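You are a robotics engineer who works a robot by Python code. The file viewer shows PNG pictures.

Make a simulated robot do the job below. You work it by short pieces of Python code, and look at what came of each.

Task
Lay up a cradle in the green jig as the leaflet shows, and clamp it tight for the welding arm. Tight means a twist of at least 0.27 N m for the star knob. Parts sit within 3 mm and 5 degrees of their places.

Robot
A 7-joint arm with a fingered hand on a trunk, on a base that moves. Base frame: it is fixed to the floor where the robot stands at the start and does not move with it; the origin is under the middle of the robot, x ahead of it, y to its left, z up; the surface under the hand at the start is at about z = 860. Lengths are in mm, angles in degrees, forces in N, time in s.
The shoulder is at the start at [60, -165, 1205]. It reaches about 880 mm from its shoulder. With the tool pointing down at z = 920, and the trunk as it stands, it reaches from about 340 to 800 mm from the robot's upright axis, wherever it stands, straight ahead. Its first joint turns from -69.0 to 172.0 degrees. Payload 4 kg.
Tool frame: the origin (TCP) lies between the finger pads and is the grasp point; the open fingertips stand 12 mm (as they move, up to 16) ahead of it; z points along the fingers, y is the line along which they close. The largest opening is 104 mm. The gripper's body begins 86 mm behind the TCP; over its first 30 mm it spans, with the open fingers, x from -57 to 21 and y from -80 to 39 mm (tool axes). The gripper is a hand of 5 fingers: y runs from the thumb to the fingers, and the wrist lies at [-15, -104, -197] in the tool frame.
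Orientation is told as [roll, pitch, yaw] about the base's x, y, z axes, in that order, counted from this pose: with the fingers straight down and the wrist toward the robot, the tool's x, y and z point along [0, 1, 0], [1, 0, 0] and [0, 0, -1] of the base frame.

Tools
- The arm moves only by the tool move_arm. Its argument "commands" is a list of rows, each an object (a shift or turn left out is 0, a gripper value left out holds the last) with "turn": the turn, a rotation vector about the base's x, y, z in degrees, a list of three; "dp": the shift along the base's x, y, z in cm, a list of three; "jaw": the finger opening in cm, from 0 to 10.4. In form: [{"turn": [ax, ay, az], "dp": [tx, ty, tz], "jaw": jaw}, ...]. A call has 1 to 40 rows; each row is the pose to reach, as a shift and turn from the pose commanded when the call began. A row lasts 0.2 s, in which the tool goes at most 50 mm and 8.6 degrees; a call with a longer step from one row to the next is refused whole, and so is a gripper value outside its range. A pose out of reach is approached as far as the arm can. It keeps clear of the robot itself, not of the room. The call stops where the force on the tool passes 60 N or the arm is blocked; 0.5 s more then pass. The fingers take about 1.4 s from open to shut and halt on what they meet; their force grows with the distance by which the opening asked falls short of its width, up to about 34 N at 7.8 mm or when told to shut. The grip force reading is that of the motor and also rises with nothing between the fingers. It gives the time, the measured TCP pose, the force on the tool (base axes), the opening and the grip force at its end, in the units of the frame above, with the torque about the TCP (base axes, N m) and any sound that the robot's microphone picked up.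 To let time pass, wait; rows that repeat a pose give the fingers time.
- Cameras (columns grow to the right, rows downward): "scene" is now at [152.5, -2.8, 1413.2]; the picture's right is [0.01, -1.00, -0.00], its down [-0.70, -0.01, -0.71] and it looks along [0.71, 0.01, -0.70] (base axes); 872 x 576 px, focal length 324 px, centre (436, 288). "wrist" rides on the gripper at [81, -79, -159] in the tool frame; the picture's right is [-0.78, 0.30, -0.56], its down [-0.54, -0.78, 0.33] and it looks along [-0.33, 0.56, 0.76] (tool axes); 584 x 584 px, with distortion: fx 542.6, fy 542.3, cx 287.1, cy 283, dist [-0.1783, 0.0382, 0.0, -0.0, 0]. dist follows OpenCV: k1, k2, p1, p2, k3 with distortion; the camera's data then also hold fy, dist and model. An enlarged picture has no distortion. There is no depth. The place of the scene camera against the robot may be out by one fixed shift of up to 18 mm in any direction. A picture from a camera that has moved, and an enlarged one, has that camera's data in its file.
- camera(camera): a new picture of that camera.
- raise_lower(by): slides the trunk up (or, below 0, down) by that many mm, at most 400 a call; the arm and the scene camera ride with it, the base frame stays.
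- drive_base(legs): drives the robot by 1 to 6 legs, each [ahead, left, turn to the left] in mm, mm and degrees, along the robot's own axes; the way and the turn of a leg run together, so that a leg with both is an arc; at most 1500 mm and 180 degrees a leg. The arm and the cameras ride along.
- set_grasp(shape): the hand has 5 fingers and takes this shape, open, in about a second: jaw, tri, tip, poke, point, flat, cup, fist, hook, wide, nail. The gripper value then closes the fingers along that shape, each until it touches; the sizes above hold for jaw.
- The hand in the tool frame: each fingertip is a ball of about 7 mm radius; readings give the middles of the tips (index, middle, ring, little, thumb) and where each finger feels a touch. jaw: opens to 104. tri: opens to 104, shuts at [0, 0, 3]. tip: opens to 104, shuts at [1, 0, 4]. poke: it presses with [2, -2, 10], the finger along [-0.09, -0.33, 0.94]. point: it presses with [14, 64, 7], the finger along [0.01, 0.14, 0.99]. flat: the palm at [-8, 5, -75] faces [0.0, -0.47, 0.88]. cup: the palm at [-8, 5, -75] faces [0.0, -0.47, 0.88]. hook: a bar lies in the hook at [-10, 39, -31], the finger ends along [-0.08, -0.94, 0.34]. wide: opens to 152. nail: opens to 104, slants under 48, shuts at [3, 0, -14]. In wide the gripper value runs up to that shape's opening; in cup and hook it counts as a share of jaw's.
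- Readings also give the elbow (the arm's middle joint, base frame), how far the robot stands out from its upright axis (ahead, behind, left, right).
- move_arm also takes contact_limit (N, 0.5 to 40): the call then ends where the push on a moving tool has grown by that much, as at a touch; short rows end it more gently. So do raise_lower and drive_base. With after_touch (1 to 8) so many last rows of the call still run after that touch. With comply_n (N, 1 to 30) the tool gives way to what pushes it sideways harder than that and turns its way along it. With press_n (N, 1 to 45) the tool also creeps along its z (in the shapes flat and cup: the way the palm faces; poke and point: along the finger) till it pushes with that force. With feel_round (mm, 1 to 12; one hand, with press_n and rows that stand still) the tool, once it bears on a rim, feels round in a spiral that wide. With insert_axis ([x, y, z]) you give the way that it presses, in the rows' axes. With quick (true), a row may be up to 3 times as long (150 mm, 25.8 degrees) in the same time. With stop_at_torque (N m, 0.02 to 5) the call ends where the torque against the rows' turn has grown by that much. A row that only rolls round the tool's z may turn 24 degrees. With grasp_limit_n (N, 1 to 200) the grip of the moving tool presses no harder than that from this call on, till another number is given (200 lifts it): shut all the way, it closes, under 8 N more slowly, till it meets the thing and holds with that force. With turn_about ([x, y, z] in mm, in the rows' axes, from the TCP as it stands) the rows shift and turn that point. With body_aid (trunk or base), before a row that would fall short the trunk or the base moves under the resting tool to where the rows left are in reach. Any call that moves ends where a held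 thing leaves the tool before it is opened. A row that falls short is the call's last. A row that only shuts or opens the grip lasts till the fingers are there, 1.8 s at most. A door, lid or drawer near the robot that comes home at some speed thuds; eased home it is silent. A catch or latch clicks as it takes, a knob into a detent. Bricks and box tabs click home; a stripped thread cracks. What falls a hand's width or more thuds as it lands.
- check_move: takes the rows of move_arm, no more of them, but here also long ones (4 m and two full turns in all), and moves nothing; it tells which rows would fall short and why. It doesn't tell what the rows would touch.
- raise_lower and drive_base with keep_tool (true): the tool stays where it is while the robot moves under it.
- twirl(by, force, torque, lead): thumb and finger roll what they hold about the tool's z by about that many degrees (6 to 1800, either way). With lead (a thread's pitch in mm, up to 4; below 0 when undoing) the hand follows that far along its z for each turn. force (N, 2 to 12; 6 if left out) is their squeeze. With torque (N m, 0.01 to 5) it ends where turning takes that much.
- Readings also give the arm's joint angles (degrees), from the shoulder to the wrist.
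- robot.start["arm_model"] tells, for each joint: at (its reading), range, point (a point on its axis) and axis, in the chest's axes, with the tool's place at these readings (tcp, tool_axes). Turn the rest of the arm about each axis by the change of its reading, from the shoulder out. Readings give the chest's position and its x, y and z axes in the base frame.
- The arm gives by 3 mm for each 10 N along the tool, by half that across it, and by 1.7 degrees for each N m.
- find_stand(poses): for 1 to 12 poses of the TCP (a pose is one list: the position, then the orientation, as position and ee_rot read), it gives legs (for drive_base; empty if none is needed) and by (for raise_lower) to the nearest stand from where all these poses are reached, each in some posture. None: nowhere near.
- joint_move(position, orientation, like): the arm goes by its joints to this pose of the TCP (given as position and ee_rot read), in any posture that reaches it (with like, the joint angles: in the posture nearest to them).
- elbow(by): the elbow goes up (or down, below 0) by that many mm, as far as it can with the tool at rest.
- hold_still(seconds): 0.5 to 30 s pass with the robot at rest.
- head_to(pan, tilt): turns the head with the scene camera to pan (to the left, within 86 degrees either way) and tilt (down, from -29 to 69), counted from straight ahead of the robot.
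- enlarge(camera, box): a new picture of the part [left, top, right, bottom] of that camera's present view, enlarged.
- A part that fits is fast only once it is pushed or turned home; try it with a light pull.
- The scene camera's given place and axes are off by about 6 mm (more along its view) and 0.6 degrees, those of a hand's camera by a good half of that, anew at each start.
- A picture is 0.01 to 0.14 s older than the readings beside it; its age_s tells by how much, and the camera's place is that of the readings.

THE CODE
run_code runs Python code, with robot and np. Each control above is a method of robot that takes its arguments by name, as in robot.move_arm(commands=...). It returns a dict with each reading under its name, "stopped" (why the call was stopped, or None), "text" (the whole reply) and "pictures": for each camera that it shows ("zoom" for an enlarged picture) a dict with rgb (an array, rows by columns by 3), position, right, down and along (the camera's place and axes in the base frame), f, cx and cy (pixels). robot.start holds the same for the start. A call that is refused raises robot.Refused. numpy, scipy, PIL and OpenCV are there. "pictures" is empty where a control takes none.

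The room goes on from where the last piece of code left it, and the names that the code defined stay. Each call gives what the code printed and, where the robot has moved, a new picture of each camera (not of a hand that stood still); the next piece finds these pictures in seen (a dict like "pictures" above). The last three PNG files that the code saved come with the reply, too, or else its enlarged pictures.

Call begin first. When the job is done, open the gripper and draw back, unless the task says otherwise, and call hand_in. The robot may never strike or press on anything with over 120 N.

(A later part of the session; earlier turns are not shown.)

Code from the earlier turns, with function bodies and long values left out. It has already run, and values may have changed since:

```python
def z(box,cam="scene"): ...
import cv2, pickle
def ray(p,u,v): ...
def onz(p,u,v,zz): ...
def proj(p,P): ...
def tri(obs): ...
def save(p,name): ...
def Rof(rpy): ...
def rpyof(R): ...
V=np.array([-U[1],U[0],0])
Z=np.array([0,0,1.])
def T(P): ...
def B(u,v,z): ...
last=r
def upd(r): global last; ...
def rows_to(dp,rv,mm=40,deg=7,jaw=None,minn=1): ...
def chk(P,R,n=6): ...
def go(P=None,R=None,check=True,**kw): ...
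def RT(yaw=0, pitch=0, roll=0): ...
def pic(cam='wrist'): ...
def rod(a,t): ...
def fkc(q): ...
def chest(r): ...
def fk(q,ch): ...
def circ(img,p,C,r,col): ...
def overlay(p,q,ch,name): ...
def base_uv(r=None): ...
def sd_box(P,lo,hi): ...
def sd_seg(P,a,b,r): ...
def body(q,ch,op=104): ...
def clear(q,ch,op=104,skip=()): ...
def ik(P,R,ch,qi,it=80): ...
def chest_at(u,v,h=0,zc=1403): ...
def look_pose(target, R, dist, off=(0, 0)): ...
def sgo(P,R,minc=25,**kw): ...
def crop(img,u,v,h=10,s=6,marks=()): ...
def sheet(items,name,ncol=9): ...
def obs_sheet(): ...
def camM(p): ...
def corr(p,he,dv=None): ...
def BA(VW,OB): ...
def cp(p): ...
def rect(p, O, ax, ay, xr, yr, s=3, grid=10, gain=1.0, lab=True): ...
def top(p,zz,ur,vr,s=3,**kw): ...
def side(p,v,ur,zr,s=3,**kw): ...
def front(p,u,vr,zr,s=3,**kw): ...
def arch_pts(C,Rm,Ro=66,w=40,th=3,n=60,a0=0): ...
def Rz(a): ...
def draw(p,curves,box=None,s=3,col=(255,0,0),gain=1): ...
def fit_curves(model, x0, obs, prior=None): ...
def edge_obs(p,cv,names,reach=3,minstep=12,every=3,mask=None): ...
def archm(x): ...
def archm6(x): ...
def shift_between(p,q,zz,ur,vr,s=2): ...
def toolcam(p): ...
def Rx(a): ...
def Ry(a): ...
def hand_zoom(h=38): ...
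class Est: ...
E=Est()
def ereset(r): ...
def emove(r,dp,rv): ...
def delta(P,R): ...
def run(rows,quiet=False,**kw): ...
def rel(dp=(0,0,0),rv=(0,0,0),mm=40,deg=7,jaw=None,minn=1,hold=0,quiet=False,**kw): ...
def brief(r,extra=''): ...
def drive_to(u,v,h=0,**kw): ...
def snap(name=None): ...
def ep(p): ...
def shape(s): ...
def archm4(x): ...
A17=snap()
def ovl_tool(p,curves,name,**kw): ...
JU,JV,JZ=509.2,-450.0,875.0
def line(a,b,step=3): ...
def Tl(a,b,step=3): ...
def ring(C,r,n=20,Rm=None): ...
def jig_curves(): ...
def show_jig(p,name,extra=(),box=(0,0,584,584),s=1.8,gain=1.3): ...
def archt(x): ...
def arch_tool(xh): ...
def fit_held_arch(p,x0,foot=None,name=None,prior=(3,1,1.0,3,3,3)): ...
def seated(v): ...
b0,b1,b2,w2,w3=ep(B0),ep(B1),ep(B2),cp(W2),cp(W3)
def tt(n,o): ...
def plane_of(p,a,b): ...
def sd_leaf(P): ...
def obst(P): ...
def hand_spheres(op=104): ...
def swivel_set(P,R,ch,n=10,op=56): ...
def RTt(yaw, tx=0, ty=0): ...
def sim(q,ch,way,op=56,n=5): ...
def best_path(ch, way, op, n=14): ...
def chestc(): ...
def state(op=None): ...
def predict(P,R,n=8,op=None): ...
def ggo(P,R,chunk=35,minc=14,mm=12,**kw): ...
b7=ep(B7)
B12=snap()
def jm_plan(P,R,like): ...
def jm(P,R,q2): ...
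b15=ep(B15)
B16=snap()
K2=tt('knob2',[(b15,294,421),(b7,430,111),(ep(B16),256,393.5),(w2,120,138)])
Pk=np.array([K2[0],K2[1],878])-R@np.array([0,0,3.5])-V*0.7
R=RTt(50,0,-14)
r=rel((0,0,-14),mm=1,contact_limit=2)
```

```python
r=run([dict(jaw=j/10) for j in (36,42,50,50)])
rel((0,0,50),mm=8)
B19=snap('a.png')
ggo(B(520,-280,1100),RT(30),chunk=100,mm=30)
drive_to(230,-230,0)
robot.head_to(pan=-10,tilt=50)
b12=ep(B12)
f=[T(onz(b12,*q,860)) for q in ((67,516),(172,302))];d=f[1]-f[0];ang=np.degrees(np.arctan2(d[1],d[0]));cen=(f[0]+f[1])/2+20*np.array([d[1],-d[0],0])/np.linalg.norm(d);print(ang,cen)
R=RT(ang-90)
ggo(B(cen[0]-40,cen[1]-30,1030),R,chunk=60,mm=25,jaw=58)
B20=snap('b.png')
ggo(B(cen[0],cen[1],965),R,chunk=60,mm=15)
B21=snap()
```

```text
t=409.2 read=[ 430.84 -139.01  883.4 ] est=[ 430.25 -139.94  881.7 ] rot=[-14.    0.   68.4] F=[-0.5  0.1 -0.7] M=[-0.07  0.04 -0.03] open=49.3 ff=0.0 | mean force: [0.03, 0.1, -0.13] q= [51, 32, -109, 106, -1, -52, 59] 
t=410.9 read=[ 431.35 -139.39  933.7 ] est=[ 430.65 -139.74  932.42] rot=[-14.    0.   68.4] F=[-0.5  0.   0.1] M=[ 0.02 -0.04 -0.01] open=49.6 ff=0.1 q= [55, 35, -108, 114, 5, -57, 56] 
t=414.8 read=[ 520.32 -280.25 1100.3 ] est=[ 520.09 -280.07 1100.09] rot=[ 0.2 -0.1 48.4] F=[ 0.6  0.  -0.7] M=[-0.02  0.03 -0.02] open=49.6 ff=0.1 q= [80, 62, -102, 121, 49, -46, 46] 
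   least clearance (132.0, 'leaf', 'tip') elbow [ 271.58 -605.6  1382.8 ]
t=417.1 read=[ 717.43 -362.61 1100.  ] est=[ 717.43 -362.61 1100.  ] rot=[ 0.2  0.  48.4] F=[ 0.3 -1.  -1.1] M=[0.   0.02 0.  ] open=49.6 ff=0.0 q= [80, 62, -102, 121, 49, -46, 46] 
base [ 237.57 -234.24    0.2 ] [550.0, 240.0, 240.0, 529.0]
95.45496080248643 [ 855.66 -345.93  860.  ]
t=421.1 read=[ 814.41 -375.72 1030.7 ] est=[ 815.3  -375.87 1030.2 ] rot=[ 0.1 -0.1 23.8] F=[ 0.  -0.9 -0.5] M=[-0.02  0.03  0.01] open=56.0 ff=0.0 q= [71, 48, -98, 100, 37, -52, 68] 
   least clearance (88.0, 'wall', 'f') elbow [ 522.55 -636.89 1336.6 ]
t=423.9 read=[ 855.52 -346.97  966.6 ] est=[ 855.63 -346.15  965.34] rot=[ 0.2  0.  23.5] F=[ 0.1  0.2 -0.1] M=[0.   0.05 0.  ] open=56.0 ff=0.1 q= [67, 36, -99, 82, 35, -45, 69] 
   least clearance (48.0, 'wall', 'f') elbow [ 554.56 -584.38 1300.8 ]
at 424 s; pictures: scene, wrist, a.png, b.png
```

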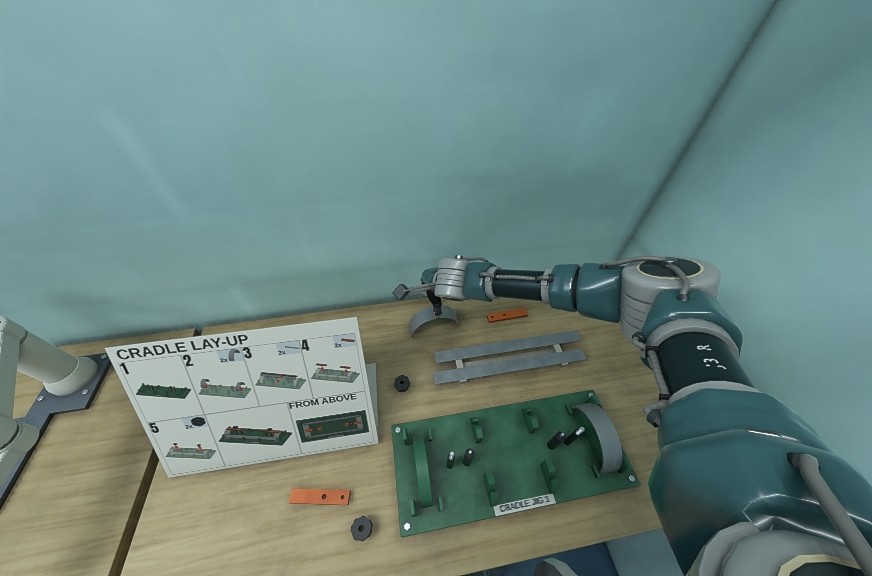

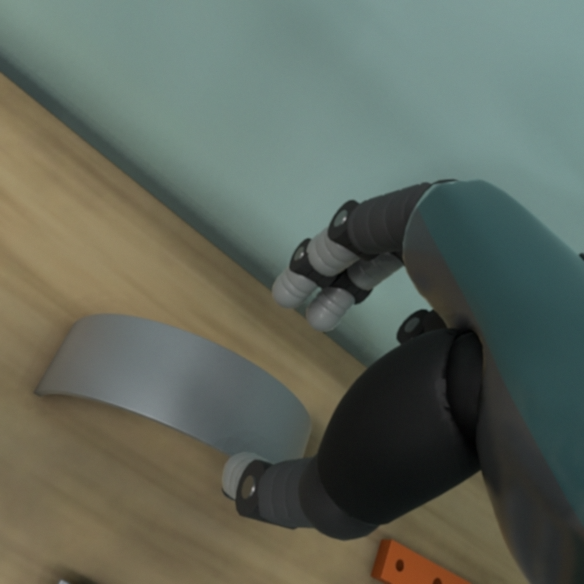

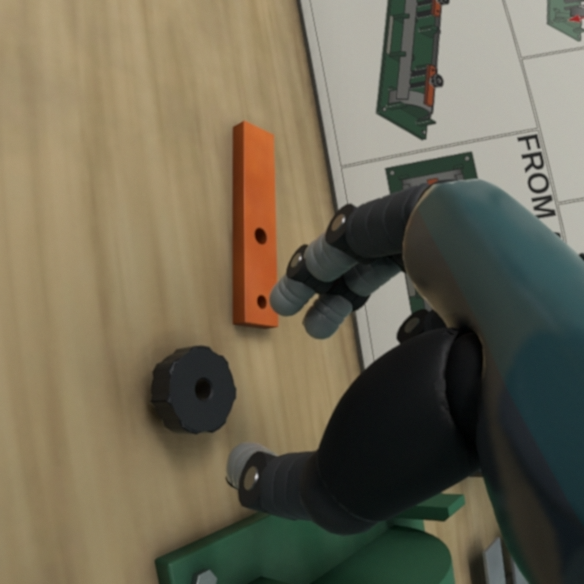

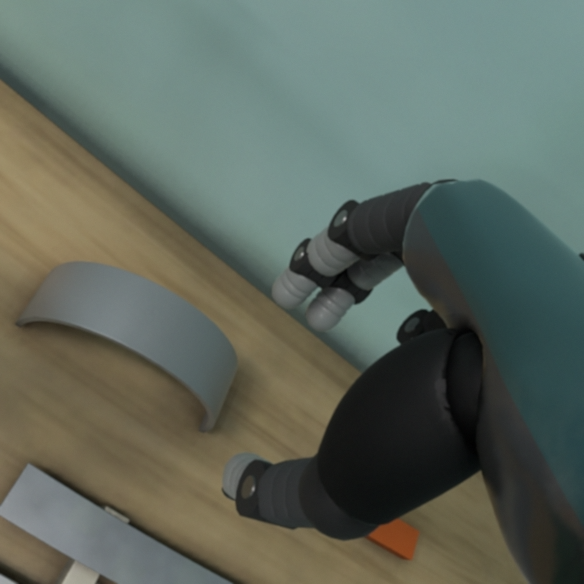

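```python
def fit_table_arch(p,x0,foot,mask_o,mask_i,name='a.png'):
    e_=ep(p);x=np.array(x0,float)
    for reach in (7,3,2):
        cv=archm4(x)
        e=edge_obs(e_,cv,['o+'],reach,every=1,minstep=8,mask=mask_o)+edge_obs(e_,cv,['i-'],reach,every=1,minstep=8,mask=mask_i)+[(e_,'f1',*foot)]*3
        x=fit_curves(archm4,x,e,prior=np.array([1e2,1e2,0.2,1e2]))
    cv=archm4(x);save(draw(e_,[cv[k] for k in('o-','i-','o+')],s=3),name);return x
XA=fit_table_arch(B21,[cen[0],cen[1],860,ang-180],(34,392),lambda u,v:85<u<310 and v<415,lambda u,v:70<u<220)
R=RT(90+XA[3],0);yv=R[:,1];C=B(XA[0],XA[1],0)
go(C-yv*27+Z*950,R,jaw=40,hold=1)
r=rel((0,0,-16),mm=1,contact_limit=1.5);zc=E.P[2];print('touch z',zc,r['position'][2])
rel((0,0,12))
go(C+Z*(zc+12),R,jaw=56,hold=1)
```

```text
fit [ 855.26 -350.68  859.86  -84.63] rms 0.59
fit [ 855.3  -350.69  859.76  -84.68] rms 0.56
fit [ 855.34 -350.65  859.66  -84.66] rms 0.57
t=425.4 read=[ 829.47 -352.16  950.2 ] est=[ 828.65 -352.98  950.04] rot=[ 0.2  0.  23.5] F=[ 0.2 -0.1  0.1] M=[-0.02  0.02  0.03] open=41.5 ff=2.5 q= [64, 39, -98, 87, 30, -46, 72] 
t=428.1 read=[ 828.27 -351.97  941.1 ] est=[ 828.65 -352.98  941.1 ] rot=[-0.4  0.2 23.6] F=[-0.6  0.4  0.4] M=[ 0.01  0.02 -0.01] open=40.5 ff=0.1 STOP: stopped in row 11: the force on the tool changed by as much as was asked; the commanded po q= [63, 38, -98, 85, 29, -46, 72] 
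touch z 941.1 941.1
t=429.3 read=[ 829.35 -353.17  954.5 ] est=[ 828.89 -353.05  953.59] rot=[-0.4  0.2 23.6] F=[ 0.9  0.5 -0.2] M=[ 0.02 -0.03 -0.02] open=40.7 ff=0.1 q= [64, 39, -98, 87, 30, -47, 72] 
t=430.2 read=[ 855.09 -350.52  954.4 ] est=[ 855.27 -350.62  953.45] rot=[-0.4  0.2 23.6] F=[-0.7  0.7 -0.5] M=[ 0.   -0.02  0.  ] open=54.3 ff=0.2 q= [65, 36, -97, 81, 34, -45, 68]
at 430 s; pictures: scene, wrist, a.png
```

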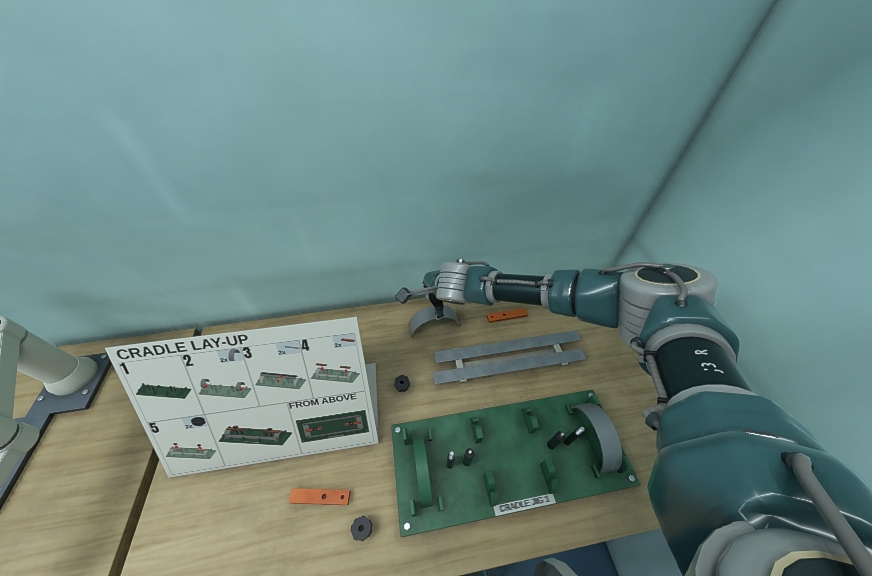

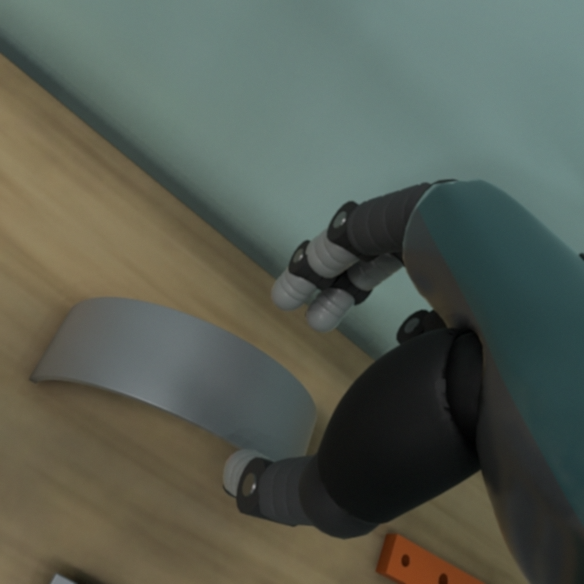

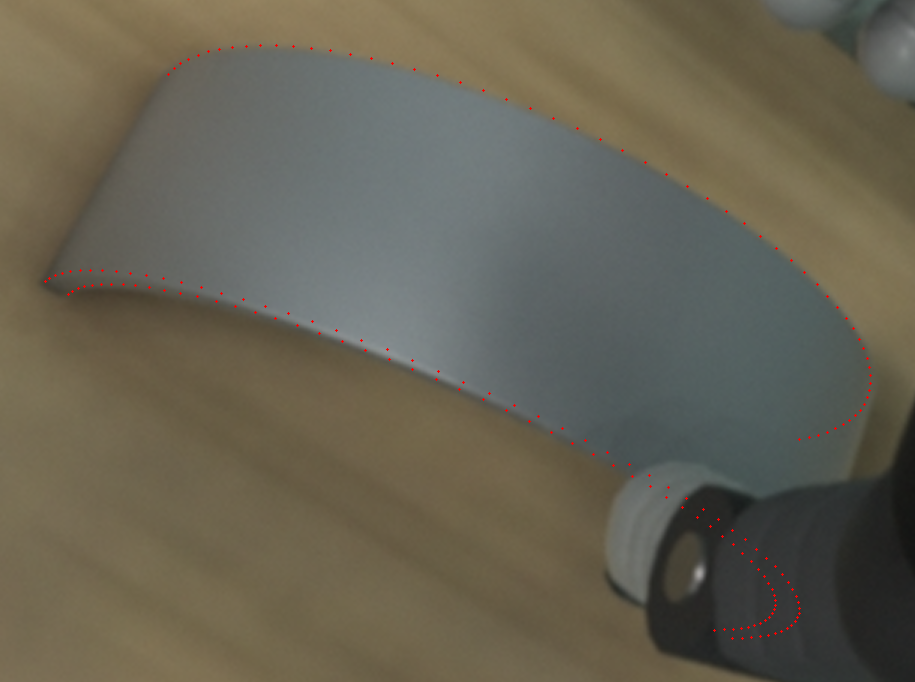

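```python
go(C+Z*930.2,R,mm=5,contact_limit=3)
r=run([dict(jaw=j/10) for j in (52,48,45)]+[dict(jaw=4.5)],grasp_limit_n=5)
B22=snap()
def cmp_pics(p,q,box,name,s=3):
    a=draw(p,[],box=np.array(box),s=s,gain=1.3);b=draw(q,[],box=np.array(box),s=s,gain=1.3)
    e=cv2.Canny(cv2.GaussianBlur(cv2.cvtColor(b,cv2.COLOR_RGB2HSV)[...,1],(0,0),2),8,20)
    a[e>0]=(255,0,0);save(a,name)
cmp_pics(B22,A17,[20,250,370,500],'a.png')
x=fit_held_arch(B22,[1,0,3,0,0,0],prior=(3,3,3,0.1,0.1,3));x=fit_held_arch(A17,[1,0,3,0,0,0],prior=(3,3,3,0.1,0.1,3))
```

```text
t=431.5 read=[ 856.57 -351.12  929.5 ] est=[ 855.61 -350.75  930.05] rot=[-0.4  0.2 23.6] F=[0.6 0.  0.7] M=[-0.02  0.01 -0.02] open=54.2 ff=0.2 q= [62, 34, -97, 77, 32, -42, 68] 
t=432.7 read=[ 856.76 -351.18  929.9 ] est=[ 855.61 -350.75  930.05] rot=[-0.4  0.2 23.6] F=[-0.4 -0.6 -0.3] M=[-0.02  0.02 -0.01] open=44.5 ff=0.0 | mean force: [-0.25, -0.34, -0.33] q= [62, 34, -97, 77, 32, -42, 68] 
fit [ 1.04 -2.28  1.88 -0.01  0.   -0.16] rms 0.22
fit [ 1.41 -2.36  1.77 -0.02  0.   -0.42] rms 0.2
fit [ 1.3  -2.34  1.81 -0.02 -0.   -0.3 ] rms 0.26
centre [ 1.3  -2.31 67.81]
fit [ 1.85 -0.51  2.13 -0.03  0.    0.12] rms 0.3
fit [ 1.4  -0.72  1.85 -0.03  0.    0.5 ] rms 0.25
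fit [ 1.76 -0.53  2.04 -0.04  0.    0.16] rms 0.31
centre [ 1.76 -0.48 68.04]
at 433 s; pictures: scene, wrist, a.png
```

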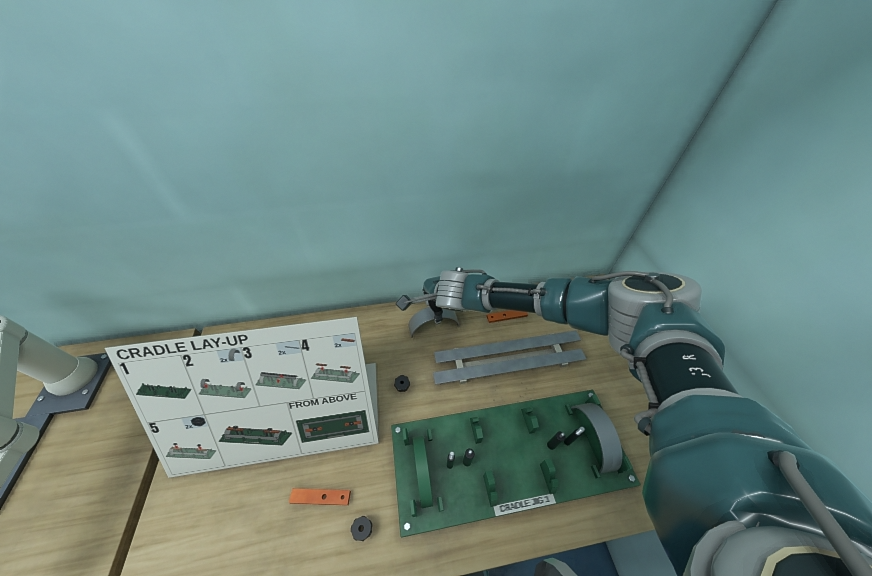

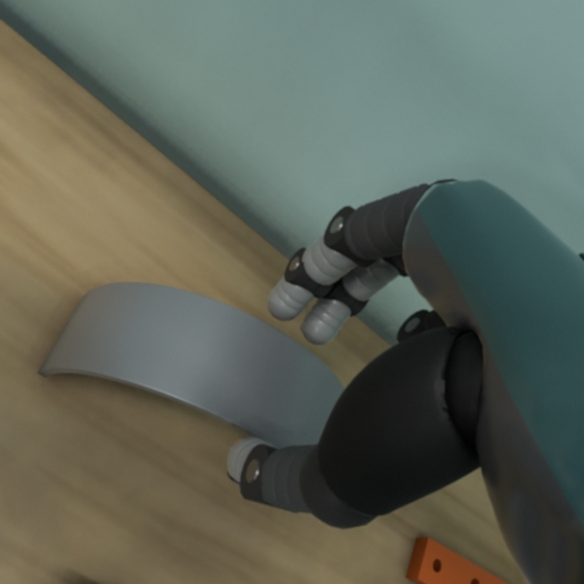

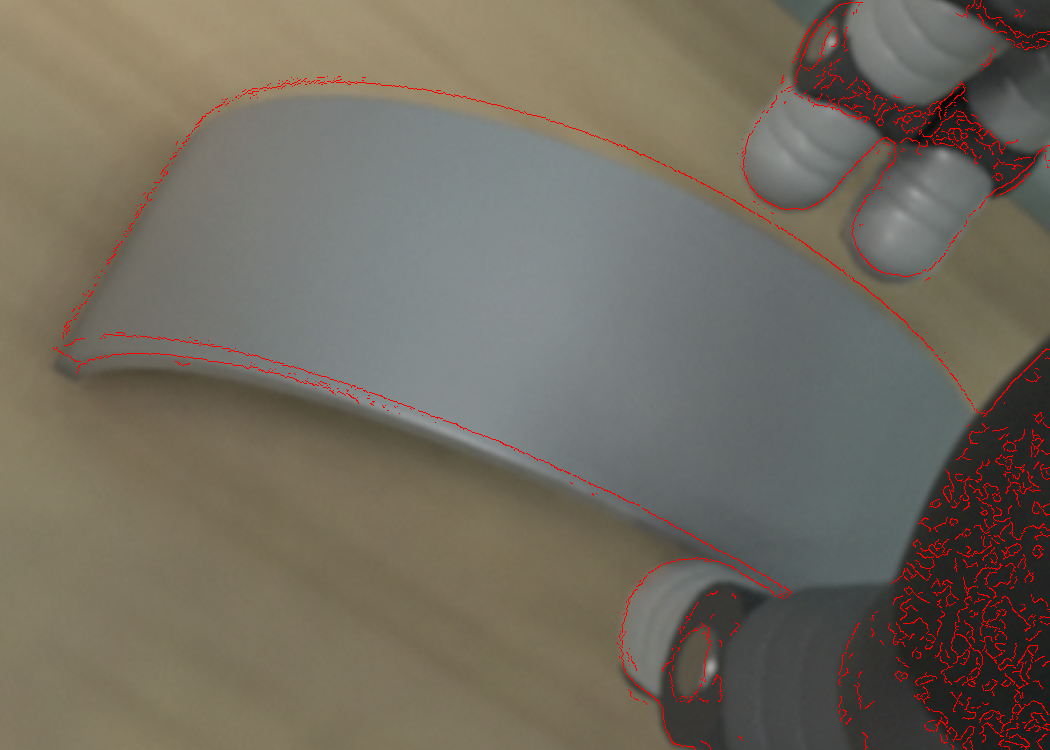

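```python
rel(-yv*2.1,hold=1)
r=run([dict(jaw=3.3)]*3,grasp_limit_n=5);print(r['fingertips'])
t=r.get('touch');assert t and all(t[i] is not None and 0.5<t[i][2]<6.5 for i in (0,1,4)),t
r=run([dict(jaw=3.0)]*3,grasp_limit_n=12);print(r['fingertips'])
r=rel((0,0,10),mm=3,hold=3);print(r['fingertips'])
B23=snap()
```

```text
t=433.9 read=[ 854.23 -351.18  930.1 ] est=[ 853.65 -350.99  930.06] rot=[-0.3  0.3 23.4] F=[-0.1 -0.1 -0.4] M=[0.   0.   0.02] open=44.3 ff=0.0 q= [62, 34, -97, 78, 32, -42, 68] 
t=435.3 read=[ 854.39 -351.03  930.2 ] est=[ 853.65 -350.99  930.06] rot=[-0.3  0.2 23.5] F=[-0.2 -0.3 -0.3] M=[ 0.01 -0.02  0.01] open=34.9 ff=5.3 | mean force: [0.43, 0.12, -0.16] | touch: [[7.3, 20.3, 3.0], [-8.7, 19.8, 3.5], None, None, [0.1, -19.9, 3.0]] q= [62, 34, -97, 78, 32, -42, 68] 
[[8.3, 25.2, 3.6], [-8.7, 25.6, 3.5], [-24.7, -7.1, -62.2], [-36.2, -8.4, -67.0], [-0.7, -25.1, 3.5]]
t=436.1 read=[ 854.49 -351.06  930.1 ] est=[ 853.65 -350.99  930.06] rot=[-0.3  0.2 23.5] F=[0.8 1.1 0.1] M=[ 0.02 -0.02 -0.01] open=33.9 ff=12.1 | mean force: [0.27, 0.14, 0.12] | touch: [[7.7, 20.2, 4.3], [-9.4, 20.1, 3.6], None, None, [0.5, -19.9, 4.2]] q= [62, 34, -97, 78, 32, -42, 69] 
[[8.3, 25.2, 3.6], [-8.7, 25.6, 3.5], [-25.1, -4.5, -64.8], [-37.0, -4.4, -69.9], [0.4, -24.6, 3.5]]
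t=437.6 read=[ 854.17 -351.37  940.3 ] est=[ 853.73 -351.05  940.1 ] rot=[-0.3  0.2 23.5] F=[ 0.2 -0.4 -2.6] M=[ 0.    0.   -0.03] open=33.7 ff=12.5 | mean force: [0.17, -0.09, -2.49] | touch: [[7.9, 20.2, 3.3], [-9.2, 19.8, 4.3], None, None, [-0.3, -20.1, 3.3]] q= [64, 35, -98, 80, 32, -43, 69] 
[[8.3, 25.2, 3.6], [-8.7, 25.6, 3.5], [-25.1, -4.5, -64.8], [-37.0, -5.3, -70.2], [0.4, -24.6, 3.5]]
at 438 s; pictures: scene, wrist
```

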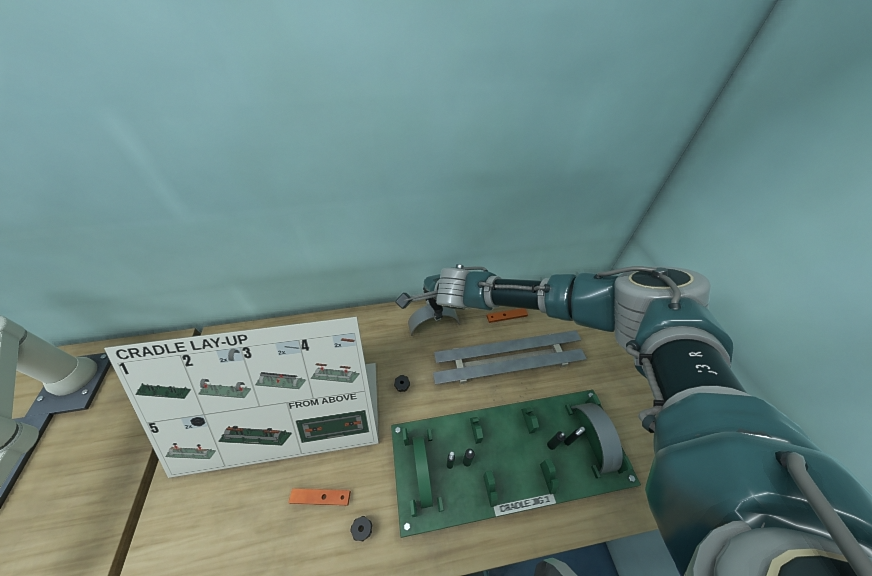

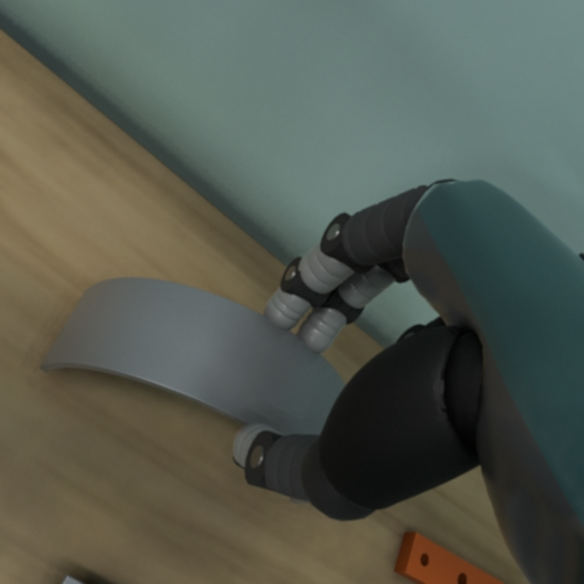

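```python
ggo(B(850,-380,1000),R,chunk=70,mm=10)
ggo(B(760,-420,1075),RT(40),chunk=70,mm=10,deg=3)
ggo(B(700,-400,1075),RT(90),chunk=70,mm=10,deg=3)
drive_to(50,-130,0)
robot.head_to(pan=-15,tilt=58)
ggo(B(JU,-265,1060),RT(90),chunk=70,mm=10)
ggo(B(JU,-265,1015),RT(90),chunk=25,mm=8)
B24=snap();show_jig(ep(B24),'b.png');state()
xh=fit_held_arch(B24,[1,0,3,0,-2,0],name='a.png')
```

```text
t=440.0 read=[ 848.64 -380.2  1000.4 ] est=[ 849.77 -380.03 1000.07] rot=[ 0.   0.2 23.6] F=[-0.9 -0.2 -3.2] M=[-0.01  0.01 -0.02] open=33.8 ff=11.9 | touch: [[7.6, 20.3, 3.6], [-9.0, 19.8, 3.4], None, None, [0.5, -19.3, 2.6]] q= [69, 43, -98, 89, 39, -46, 64] 
   least clearance (59.0, 'wall', 'f') elbow [ 535.41 -617.12 1321.5 ]
t=445.9 read=[ 760.32 -419.55 1074.8 ] est=[ 760.06 -419.92 1074.96] rot=[ 0.1  0.  58.2] F=[-0.2 -1.3 -3.2] M=[-0.03  0.   -0.01] open=34.5 ff=12.3 | touch: [[7.9, 20.4, 4.4], [-9.6, 20.0, 4.4], None, None, [-0.3, -20.3, 2.8]] q= [83, 63, -106, 106, 74, -33, 10] 
   least clearance (81.0, 'wall', 'f') elbow [ 460.35 -692.78 1391.  ]
t=452.0 read=[ 699.05 -400.03 1075.9 ] est=[ 699.87 -400.   1075.13] rot=[ -0.1   0.  108.4] F=[ 0.4  0.6 -2.8] M=[-0.02  0.01 -0.02] open=34.9 ff=12.2 | touch: [[8.3, 20.2, 4.3], [-8.5, 19.0, 2.7], None, None, [0.1, -19.8, 3.1]] q= [78, 61, -100, 100, 116, -51, -66] 
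   least clearance (148.0, 'side', 'upper') elbow [ 471.12 -687.6  1377.1 ]
t=454.3 read=[ 513.94 -296.68 1075.2 ] est=[ 513.94 -296.68 1075.2 ] rot=[ -0.2   0.  108.3] F=[ 0.5  1.2 -3. ] M=[ 0.04 -0.02 -0.01] open=34.9 ff=11.9 | touch: [[8.6, 20.1, 4.2], [-9.2, 19.6, 2.7], None, None, [0.0, -19.0, 2.3]] q= [78, 61, -100, 100, 116, -51, -66] 
base [  45.78 -131.63    0.  ] [536.0, 240.0, 240.0, 528.0]
t=456.8 read=[ 508.74 -264.31 1062.8 ] est=[ 508.97 -264.65 1061.41] rot=[ -0.2   0.  108.3] F=[ 0.   0.1 -3. ] M=[0.01 0.02 0.03] open=34.9 ff=12.0 | touch: [[7.7, 20.5, 4.4], [-8.7, 20.4, 3.1], None, None, [0.1, -19.9, 3.4]] q= [77, 58, -100, 102, 112, -48, -61] 
   least clearance (138.0, 'leaf', 'ring') elbow [ 297.77 -569.71 1370.3 ]
t=458.9 read=[ 508.39 -265.67 1015.3 ] est=[ 508.99 -265.17 1015.08] rot=[  0.    0.  108.2] F=[-0.7  0.6 -2.3] M=[-0.01  0.   -0.02] open=34.8 ff=11.8 | touch: [[8.3, 19.8, 4.3], [-9.1, 20.1, 4.0], None, None, [0.5, -19.3, 2.4]] q= [72, 55, -102, 97, 112, -44, -66] 
   least clearance (117.0, 'leaf', 'ring') elbow [ 307.43 -560.58 1348.9 ]
clear [(117.0, 'leaf', 'ring'), (165.0, 'stand', 'tip'), (165.0, 'table', 'th'), (282.0, 'side', 'upper')] elbow [ 307.43 -560.58 1348.9 ] q [  72.   55. -102.   97.  112.  -44.  -66.]
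fit [ 1.19  0.5   3.81 -0.33 -1.9   0.03] rms 0.27
fit [ 0.99  0.49  3.66 -0.13 -1.6  -0.05] rms 0.22
fit [ 1.21  0.62  3.9  -0.33 -1.95 -0.07] rms 0.26
centre [-1.03  0.99 69.86]
at 459 s; pictures: scene, wrist, b.png, a.png
```

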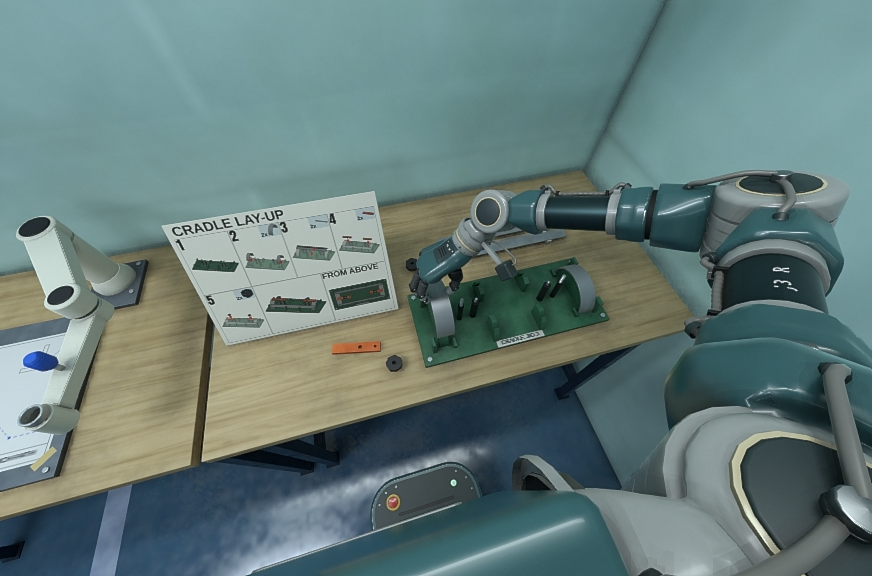

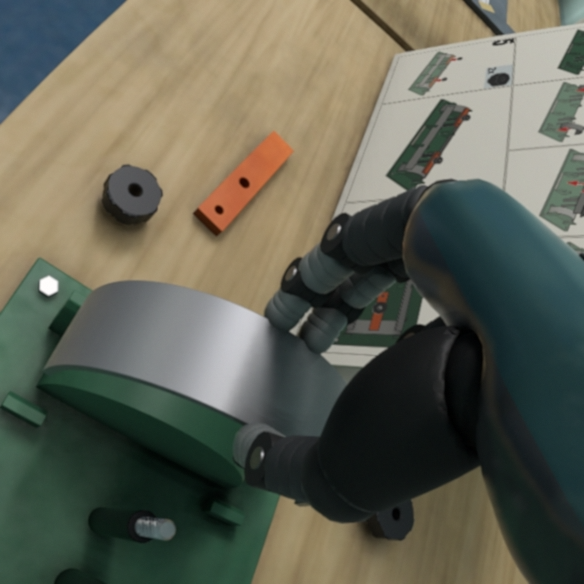

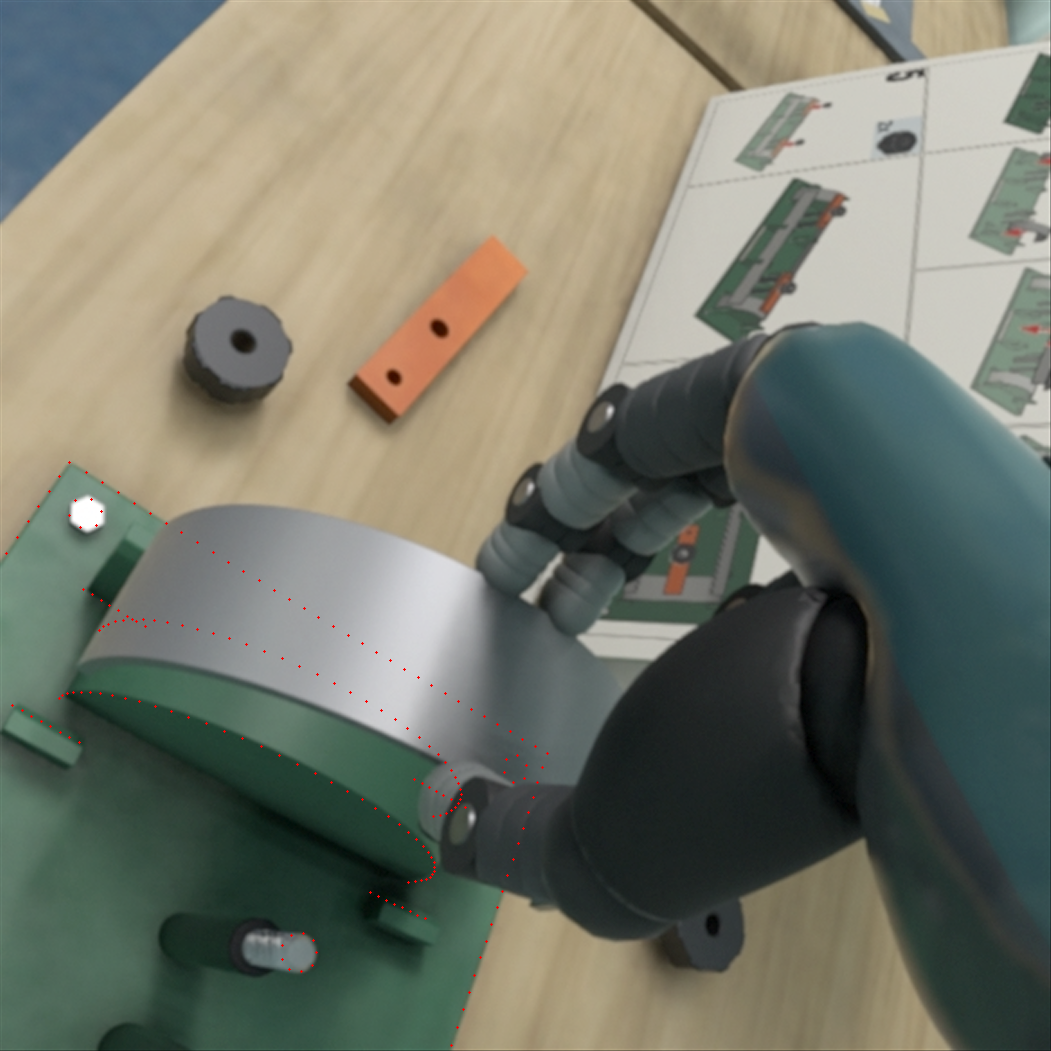

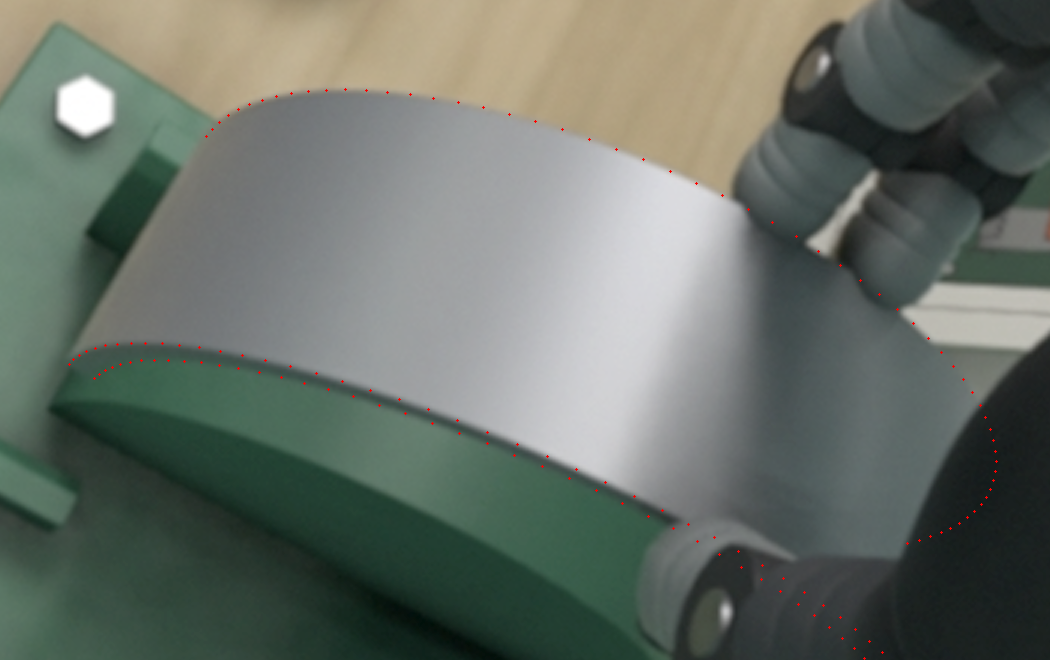

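```python
go(B(509.4,-266.4,995),RT(90),mm=5,contact_limit=3)
r=go(B(509.4,-266.4,958),RT(90),mm=2,contact_limit=2.5)
assert r['stopped'] is None
go(B(509.4,-265.6,956),RT(90),mm=2)
r=rel((0,0,-16),mm=1,contact_limit=3.5)
B25=snap();brief(last)
```

```text
t=461.1 read=[ 509.44 -266.01  995.4 ] est=[ 509.41 -266.32  995.09] rot=[  0.    0.  108.2] F=[ 1.2 -0.3 -2.8] M=[ 0.    0.02 -0.02] open=34.8 ff=11.8 | touch: [[8.2, 20.4, 4.1], [-9.5, 19.8, 3.6], None, None, [-0.1, -19.9, 2.8]] q= [70, 54, -101, 95, 113, -43, -68] 
t=465.5 read=[ 509.94 -265.44  959.  ] est=[ 509.5  -266.22  958.19] rot=[  0.    0.  108.2] F=[ 1.1  0.2 -1.9] M=[-0.04  0.02  0.01] open=34.8 ff=12.1 | touch: [[8.1, 20.0, 3.8], [-9.5, 19.3, 4.1], None, None, [0.3, -20.1, 2.9]] q= [66, 51, -102, 90, 114, -40, -73] 
t=466.3 read=[ 508.4 -266.3  955.9] est=[ 509.24 -265.71  955.98] rot=[  0.    0.  108.2] F=[-0.9  0.1 -2.8] M=[-0.01 -0.03 -0.01] open=35.0 ff=11.7 | touch: [[9.0, 19.9, 4.3], [-9.0, 20.1, 3.9], None, None, [-1.9, -20.6, 2.0]] q= [66, 51, -102, 90, 114, -40, -73] 
t=470.2 read=[ 509.85 -265.41  943.5 ] est=[ 509.24 -265.71  943.5 ] rot=[  0.    0.  108.2] F=[-0.8  0.5 -2.2] M=[0.04 0.01 0.02] open=35.5 ff=12.0 STOP: stopped in row 16: the force on the tool changed by as much as was asked; the commanded po | touch: [[9.4, 20.2, 4.1], [-8.9, 20.2, 4.0], None, None, [-0.3, -19.6, 3.2]] q= [64, 50, -101, 88, 114, -40, -74] 
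t=470.7 read=[ 509.06 -265.57  944.1 ] est=[ 509.24 -265.71  943.5 ] rot=[  0.    0.  108.2] F=[ 0.6  0.6 -3.2] M=[ 0.04  0.01 -0.02] open=35.5 ff=11.8 | mean force: [0.58, 0.45, -2.61] | touch: [[8.2, 20.3, 4.1], [-8.9, 19.5, 4.1], None, None, [0.1, -20.0, 2.7]] q= [64, 50, -101, 88, 115, -40, -74]
at 471 s; pictures: scene, wrist
```

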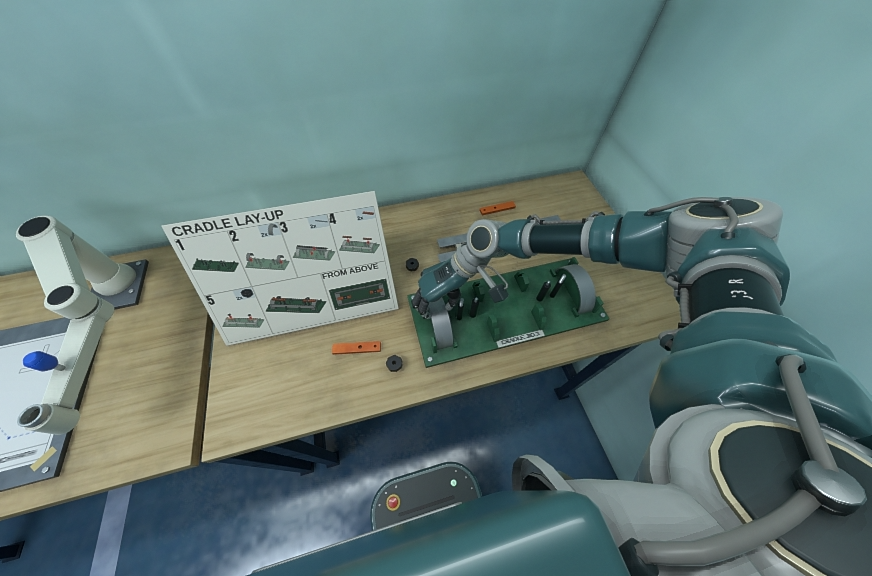

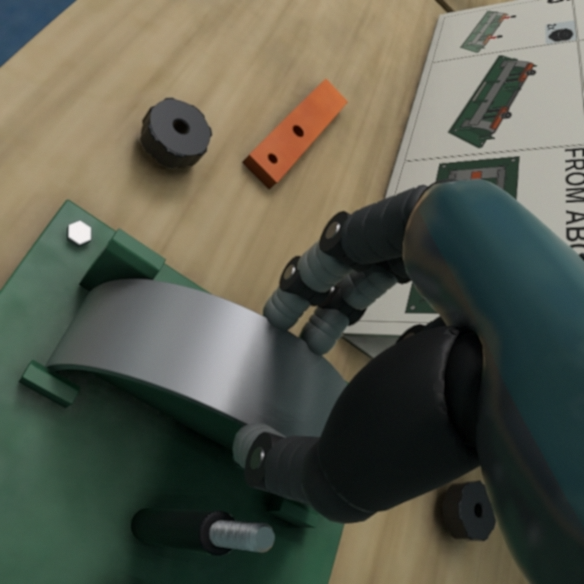

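```python
r=rel((0,0,-1.0),hold=2)
r=run([dict(jaw=j/10) for j in (38,42,46,46,46)])
r=rel((0,0,45),mm=6,contact_limit=4)
rel((0,0,40))
R=RT(60,10);P=look_pose(B(509,-290,905),R,330,(-0.2,-0.15));print(T(P))
sgo(P,R);B26=snap()
show_jig(ep(B26),'a.png',extra=seated(-265))
```

```text
t=471.4 read=[ 509.34 -265.35  944.2 ] est=[ 509.24 -265.71  942.5 ] rot=[  0.    0.  108.2] F=[-0.1  0.4 -3.2] M=[ 0.02 -0.03 -0.02] open=35.5 ff=11.9 | mean force: [0.22, -0.08, -2.65] | touch: [[8.9, 19.4, 3.9], [-8.9, 19.7, 4.0], None, None, [-0.2, -19.9, 3.4]] q= [64, 50, -101, 88, 115, -40, -74] 
t=473.3 read=[ 509.09 -265.48  943.7 ] est=[ 509.24 -265.71  942.5 ] rot=[  0.    0.  108.2] F=[ 0.2 -0.2 -0.5] M=[0.01 0.01 0.01] open=45.0 ff=0.0 | mean force: [-0.15, 0.07, -0.61] q= [64, 50, -101, 88, 114, -40, -74] 
t=475.5 read=[ 510.64 -266.52  988.4 ] est=[ 509.74 -266.    987.82] rot=[ -0.1   0.  108.1] F=[-1.4  0.4  0.2] M=[-0.01 -0.01  0.05] open=45.0 ff=0.0 q= [68, 54, -100, 94, 112, -43, -69] 
t=476.3 read=[ 509.66 -265.98 1028.4 ] est=[ 509.72 -266.   1027.98] rot=[ -0.1   0.  108.2] F=[-0.3  0.2  0.2] M=[-0.01  0.01 -0.03] open=45.0 ff=0.0 q= [74, 56, -101, 98, 112, -45, -65] 
[ 504.21 -400.84 1027.86]
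t=477.8 read=[ 505.83 -399.22 1028.  ] est=[ 504.89 -400.16 1027.92] rot=[ 0.4 10.2 78.3] F=[0.4 0.3 0.2] M=[ 0.   -0.02  0.  ] open=45.0 ff=0.0 q= [78, 70, -106, 102, 97, -41, -36]
at 478 s; pictures: scene, wrist, a.png
```

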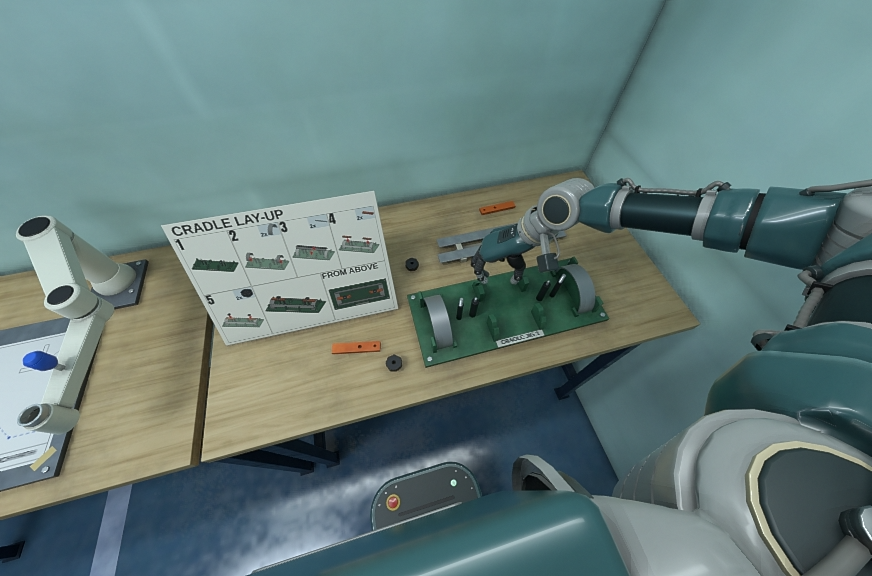

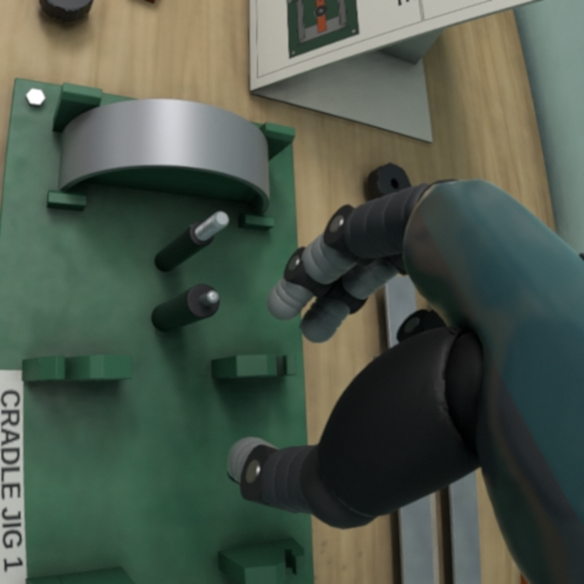

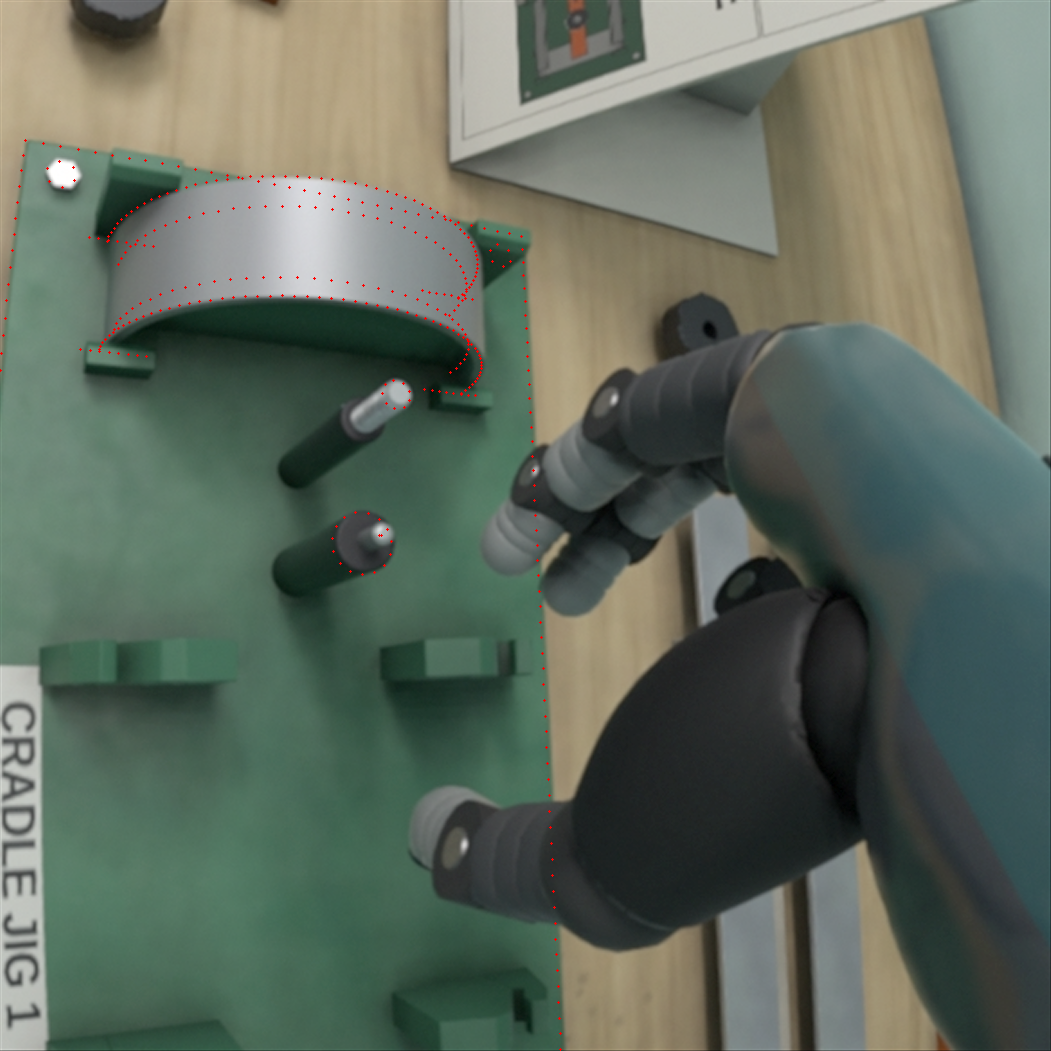

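```python
def zoomp(p,box):
    zp=robot.enlarge(camera='wrist',box=[int(b) for b in box])['pictures']['zoom'];zp=dict(zp);zp['EP']=p['EP'];zp['ER']=p['ER'];zp.pop('dist',None);return zp
def zoom_at(p,P,h=50):
    q=proj(ep(p),P)[0];q=np.clip(q,h,584-h);return zoomp(p,[q[0]-h,q[1]-h,q[0]+h,q[1]+h])
R=RTt(118,12)
sgo(B(520,-560,1015),R)
C1=snap()
Zn=zoom_at(C1,B(452,-396,902),60);Zf=zoom_at(C1,B(566,-396,902),60)
print({k:v for k,v in Zn.items() if k in('f','cx','cy')})
save(side(ep(Zn),-396,(420,485),(870,930),15,grid=5,gain=2.0),'a.png')
save(side(ep(Zf),-396,(535,600),(870,930),15,grid=5,gain=2.0),'b.png')
```

```text
ik fail at 8
NOT MOVED: would fall short: row 6 (row 6: the arm is stretched; short by 4.0 mm and 1.0 degrees; the last pose is in reach with the trunk moved by -50.0 mm; with body_aid the robot looks for a place from which the rows are in reach)
Traceback (most recent call last):
  File "code91", line 6, in <module>
    sgo(B(520,-560,1015),R)
    ~~~^^^^^^^^^^^^^^^^^^^^
  File "code19", line 9, in sgo
    return go(P,R,**kw)
  File "code7", line 37, in go
    if not c.startswith('every row'): print('NOT MOVED:',c); raise RuntimeError('reach')
                                                             ^^^^^^^^^^^^^^^^^^^^^^^^^^^
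RuntimeError: reach
at 478 s; pictures: scene, wrist
```

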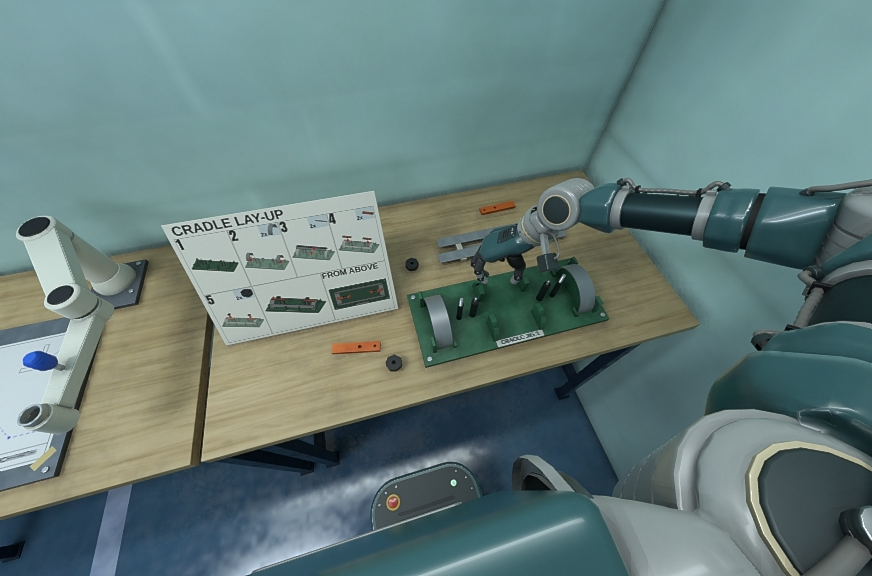

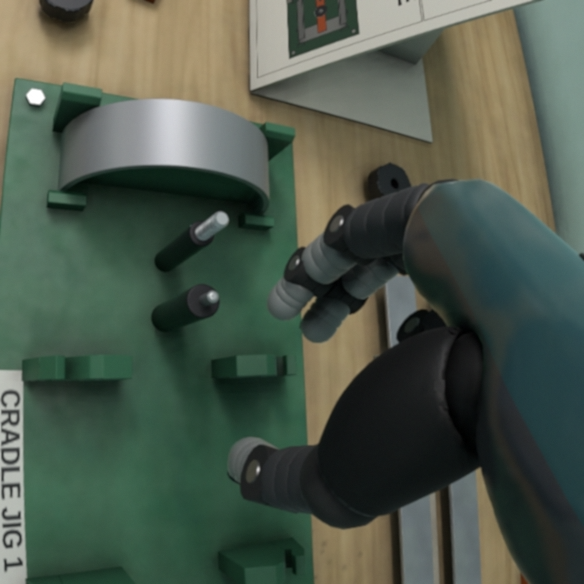

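```python
R=RTt(98,5)
sgo(B(520,-560,1010),R)
C1=snap()
Zn=zoom_at(C1,B(452,-396,902),55);Zf=zoom_at(C1,B(566,-396,902),55)
save(side(ep(Zn),-396,(420,485),(870,930),15,grid=5,gain=2.0),'a.png')
save(side(ep(Zf),-396,(535,600),(870,930),15,grid=5,gain=2.0),'b.png')
```

```text
t=480.0 read=[ 520.28 -560.93 1010.  ] est=[ 520.15 -560.49 1010.  ] rot=[  0.1  -5.4 116.6] F=[1.2 0.3 1.4] M=[-0.02  0.04  0.04] open=45.0 ff=0.2 q= [66, 60, -94, 47, 137, -85, -124]
at 480 s; pictures: scene, wrist, a.png, b.png
```

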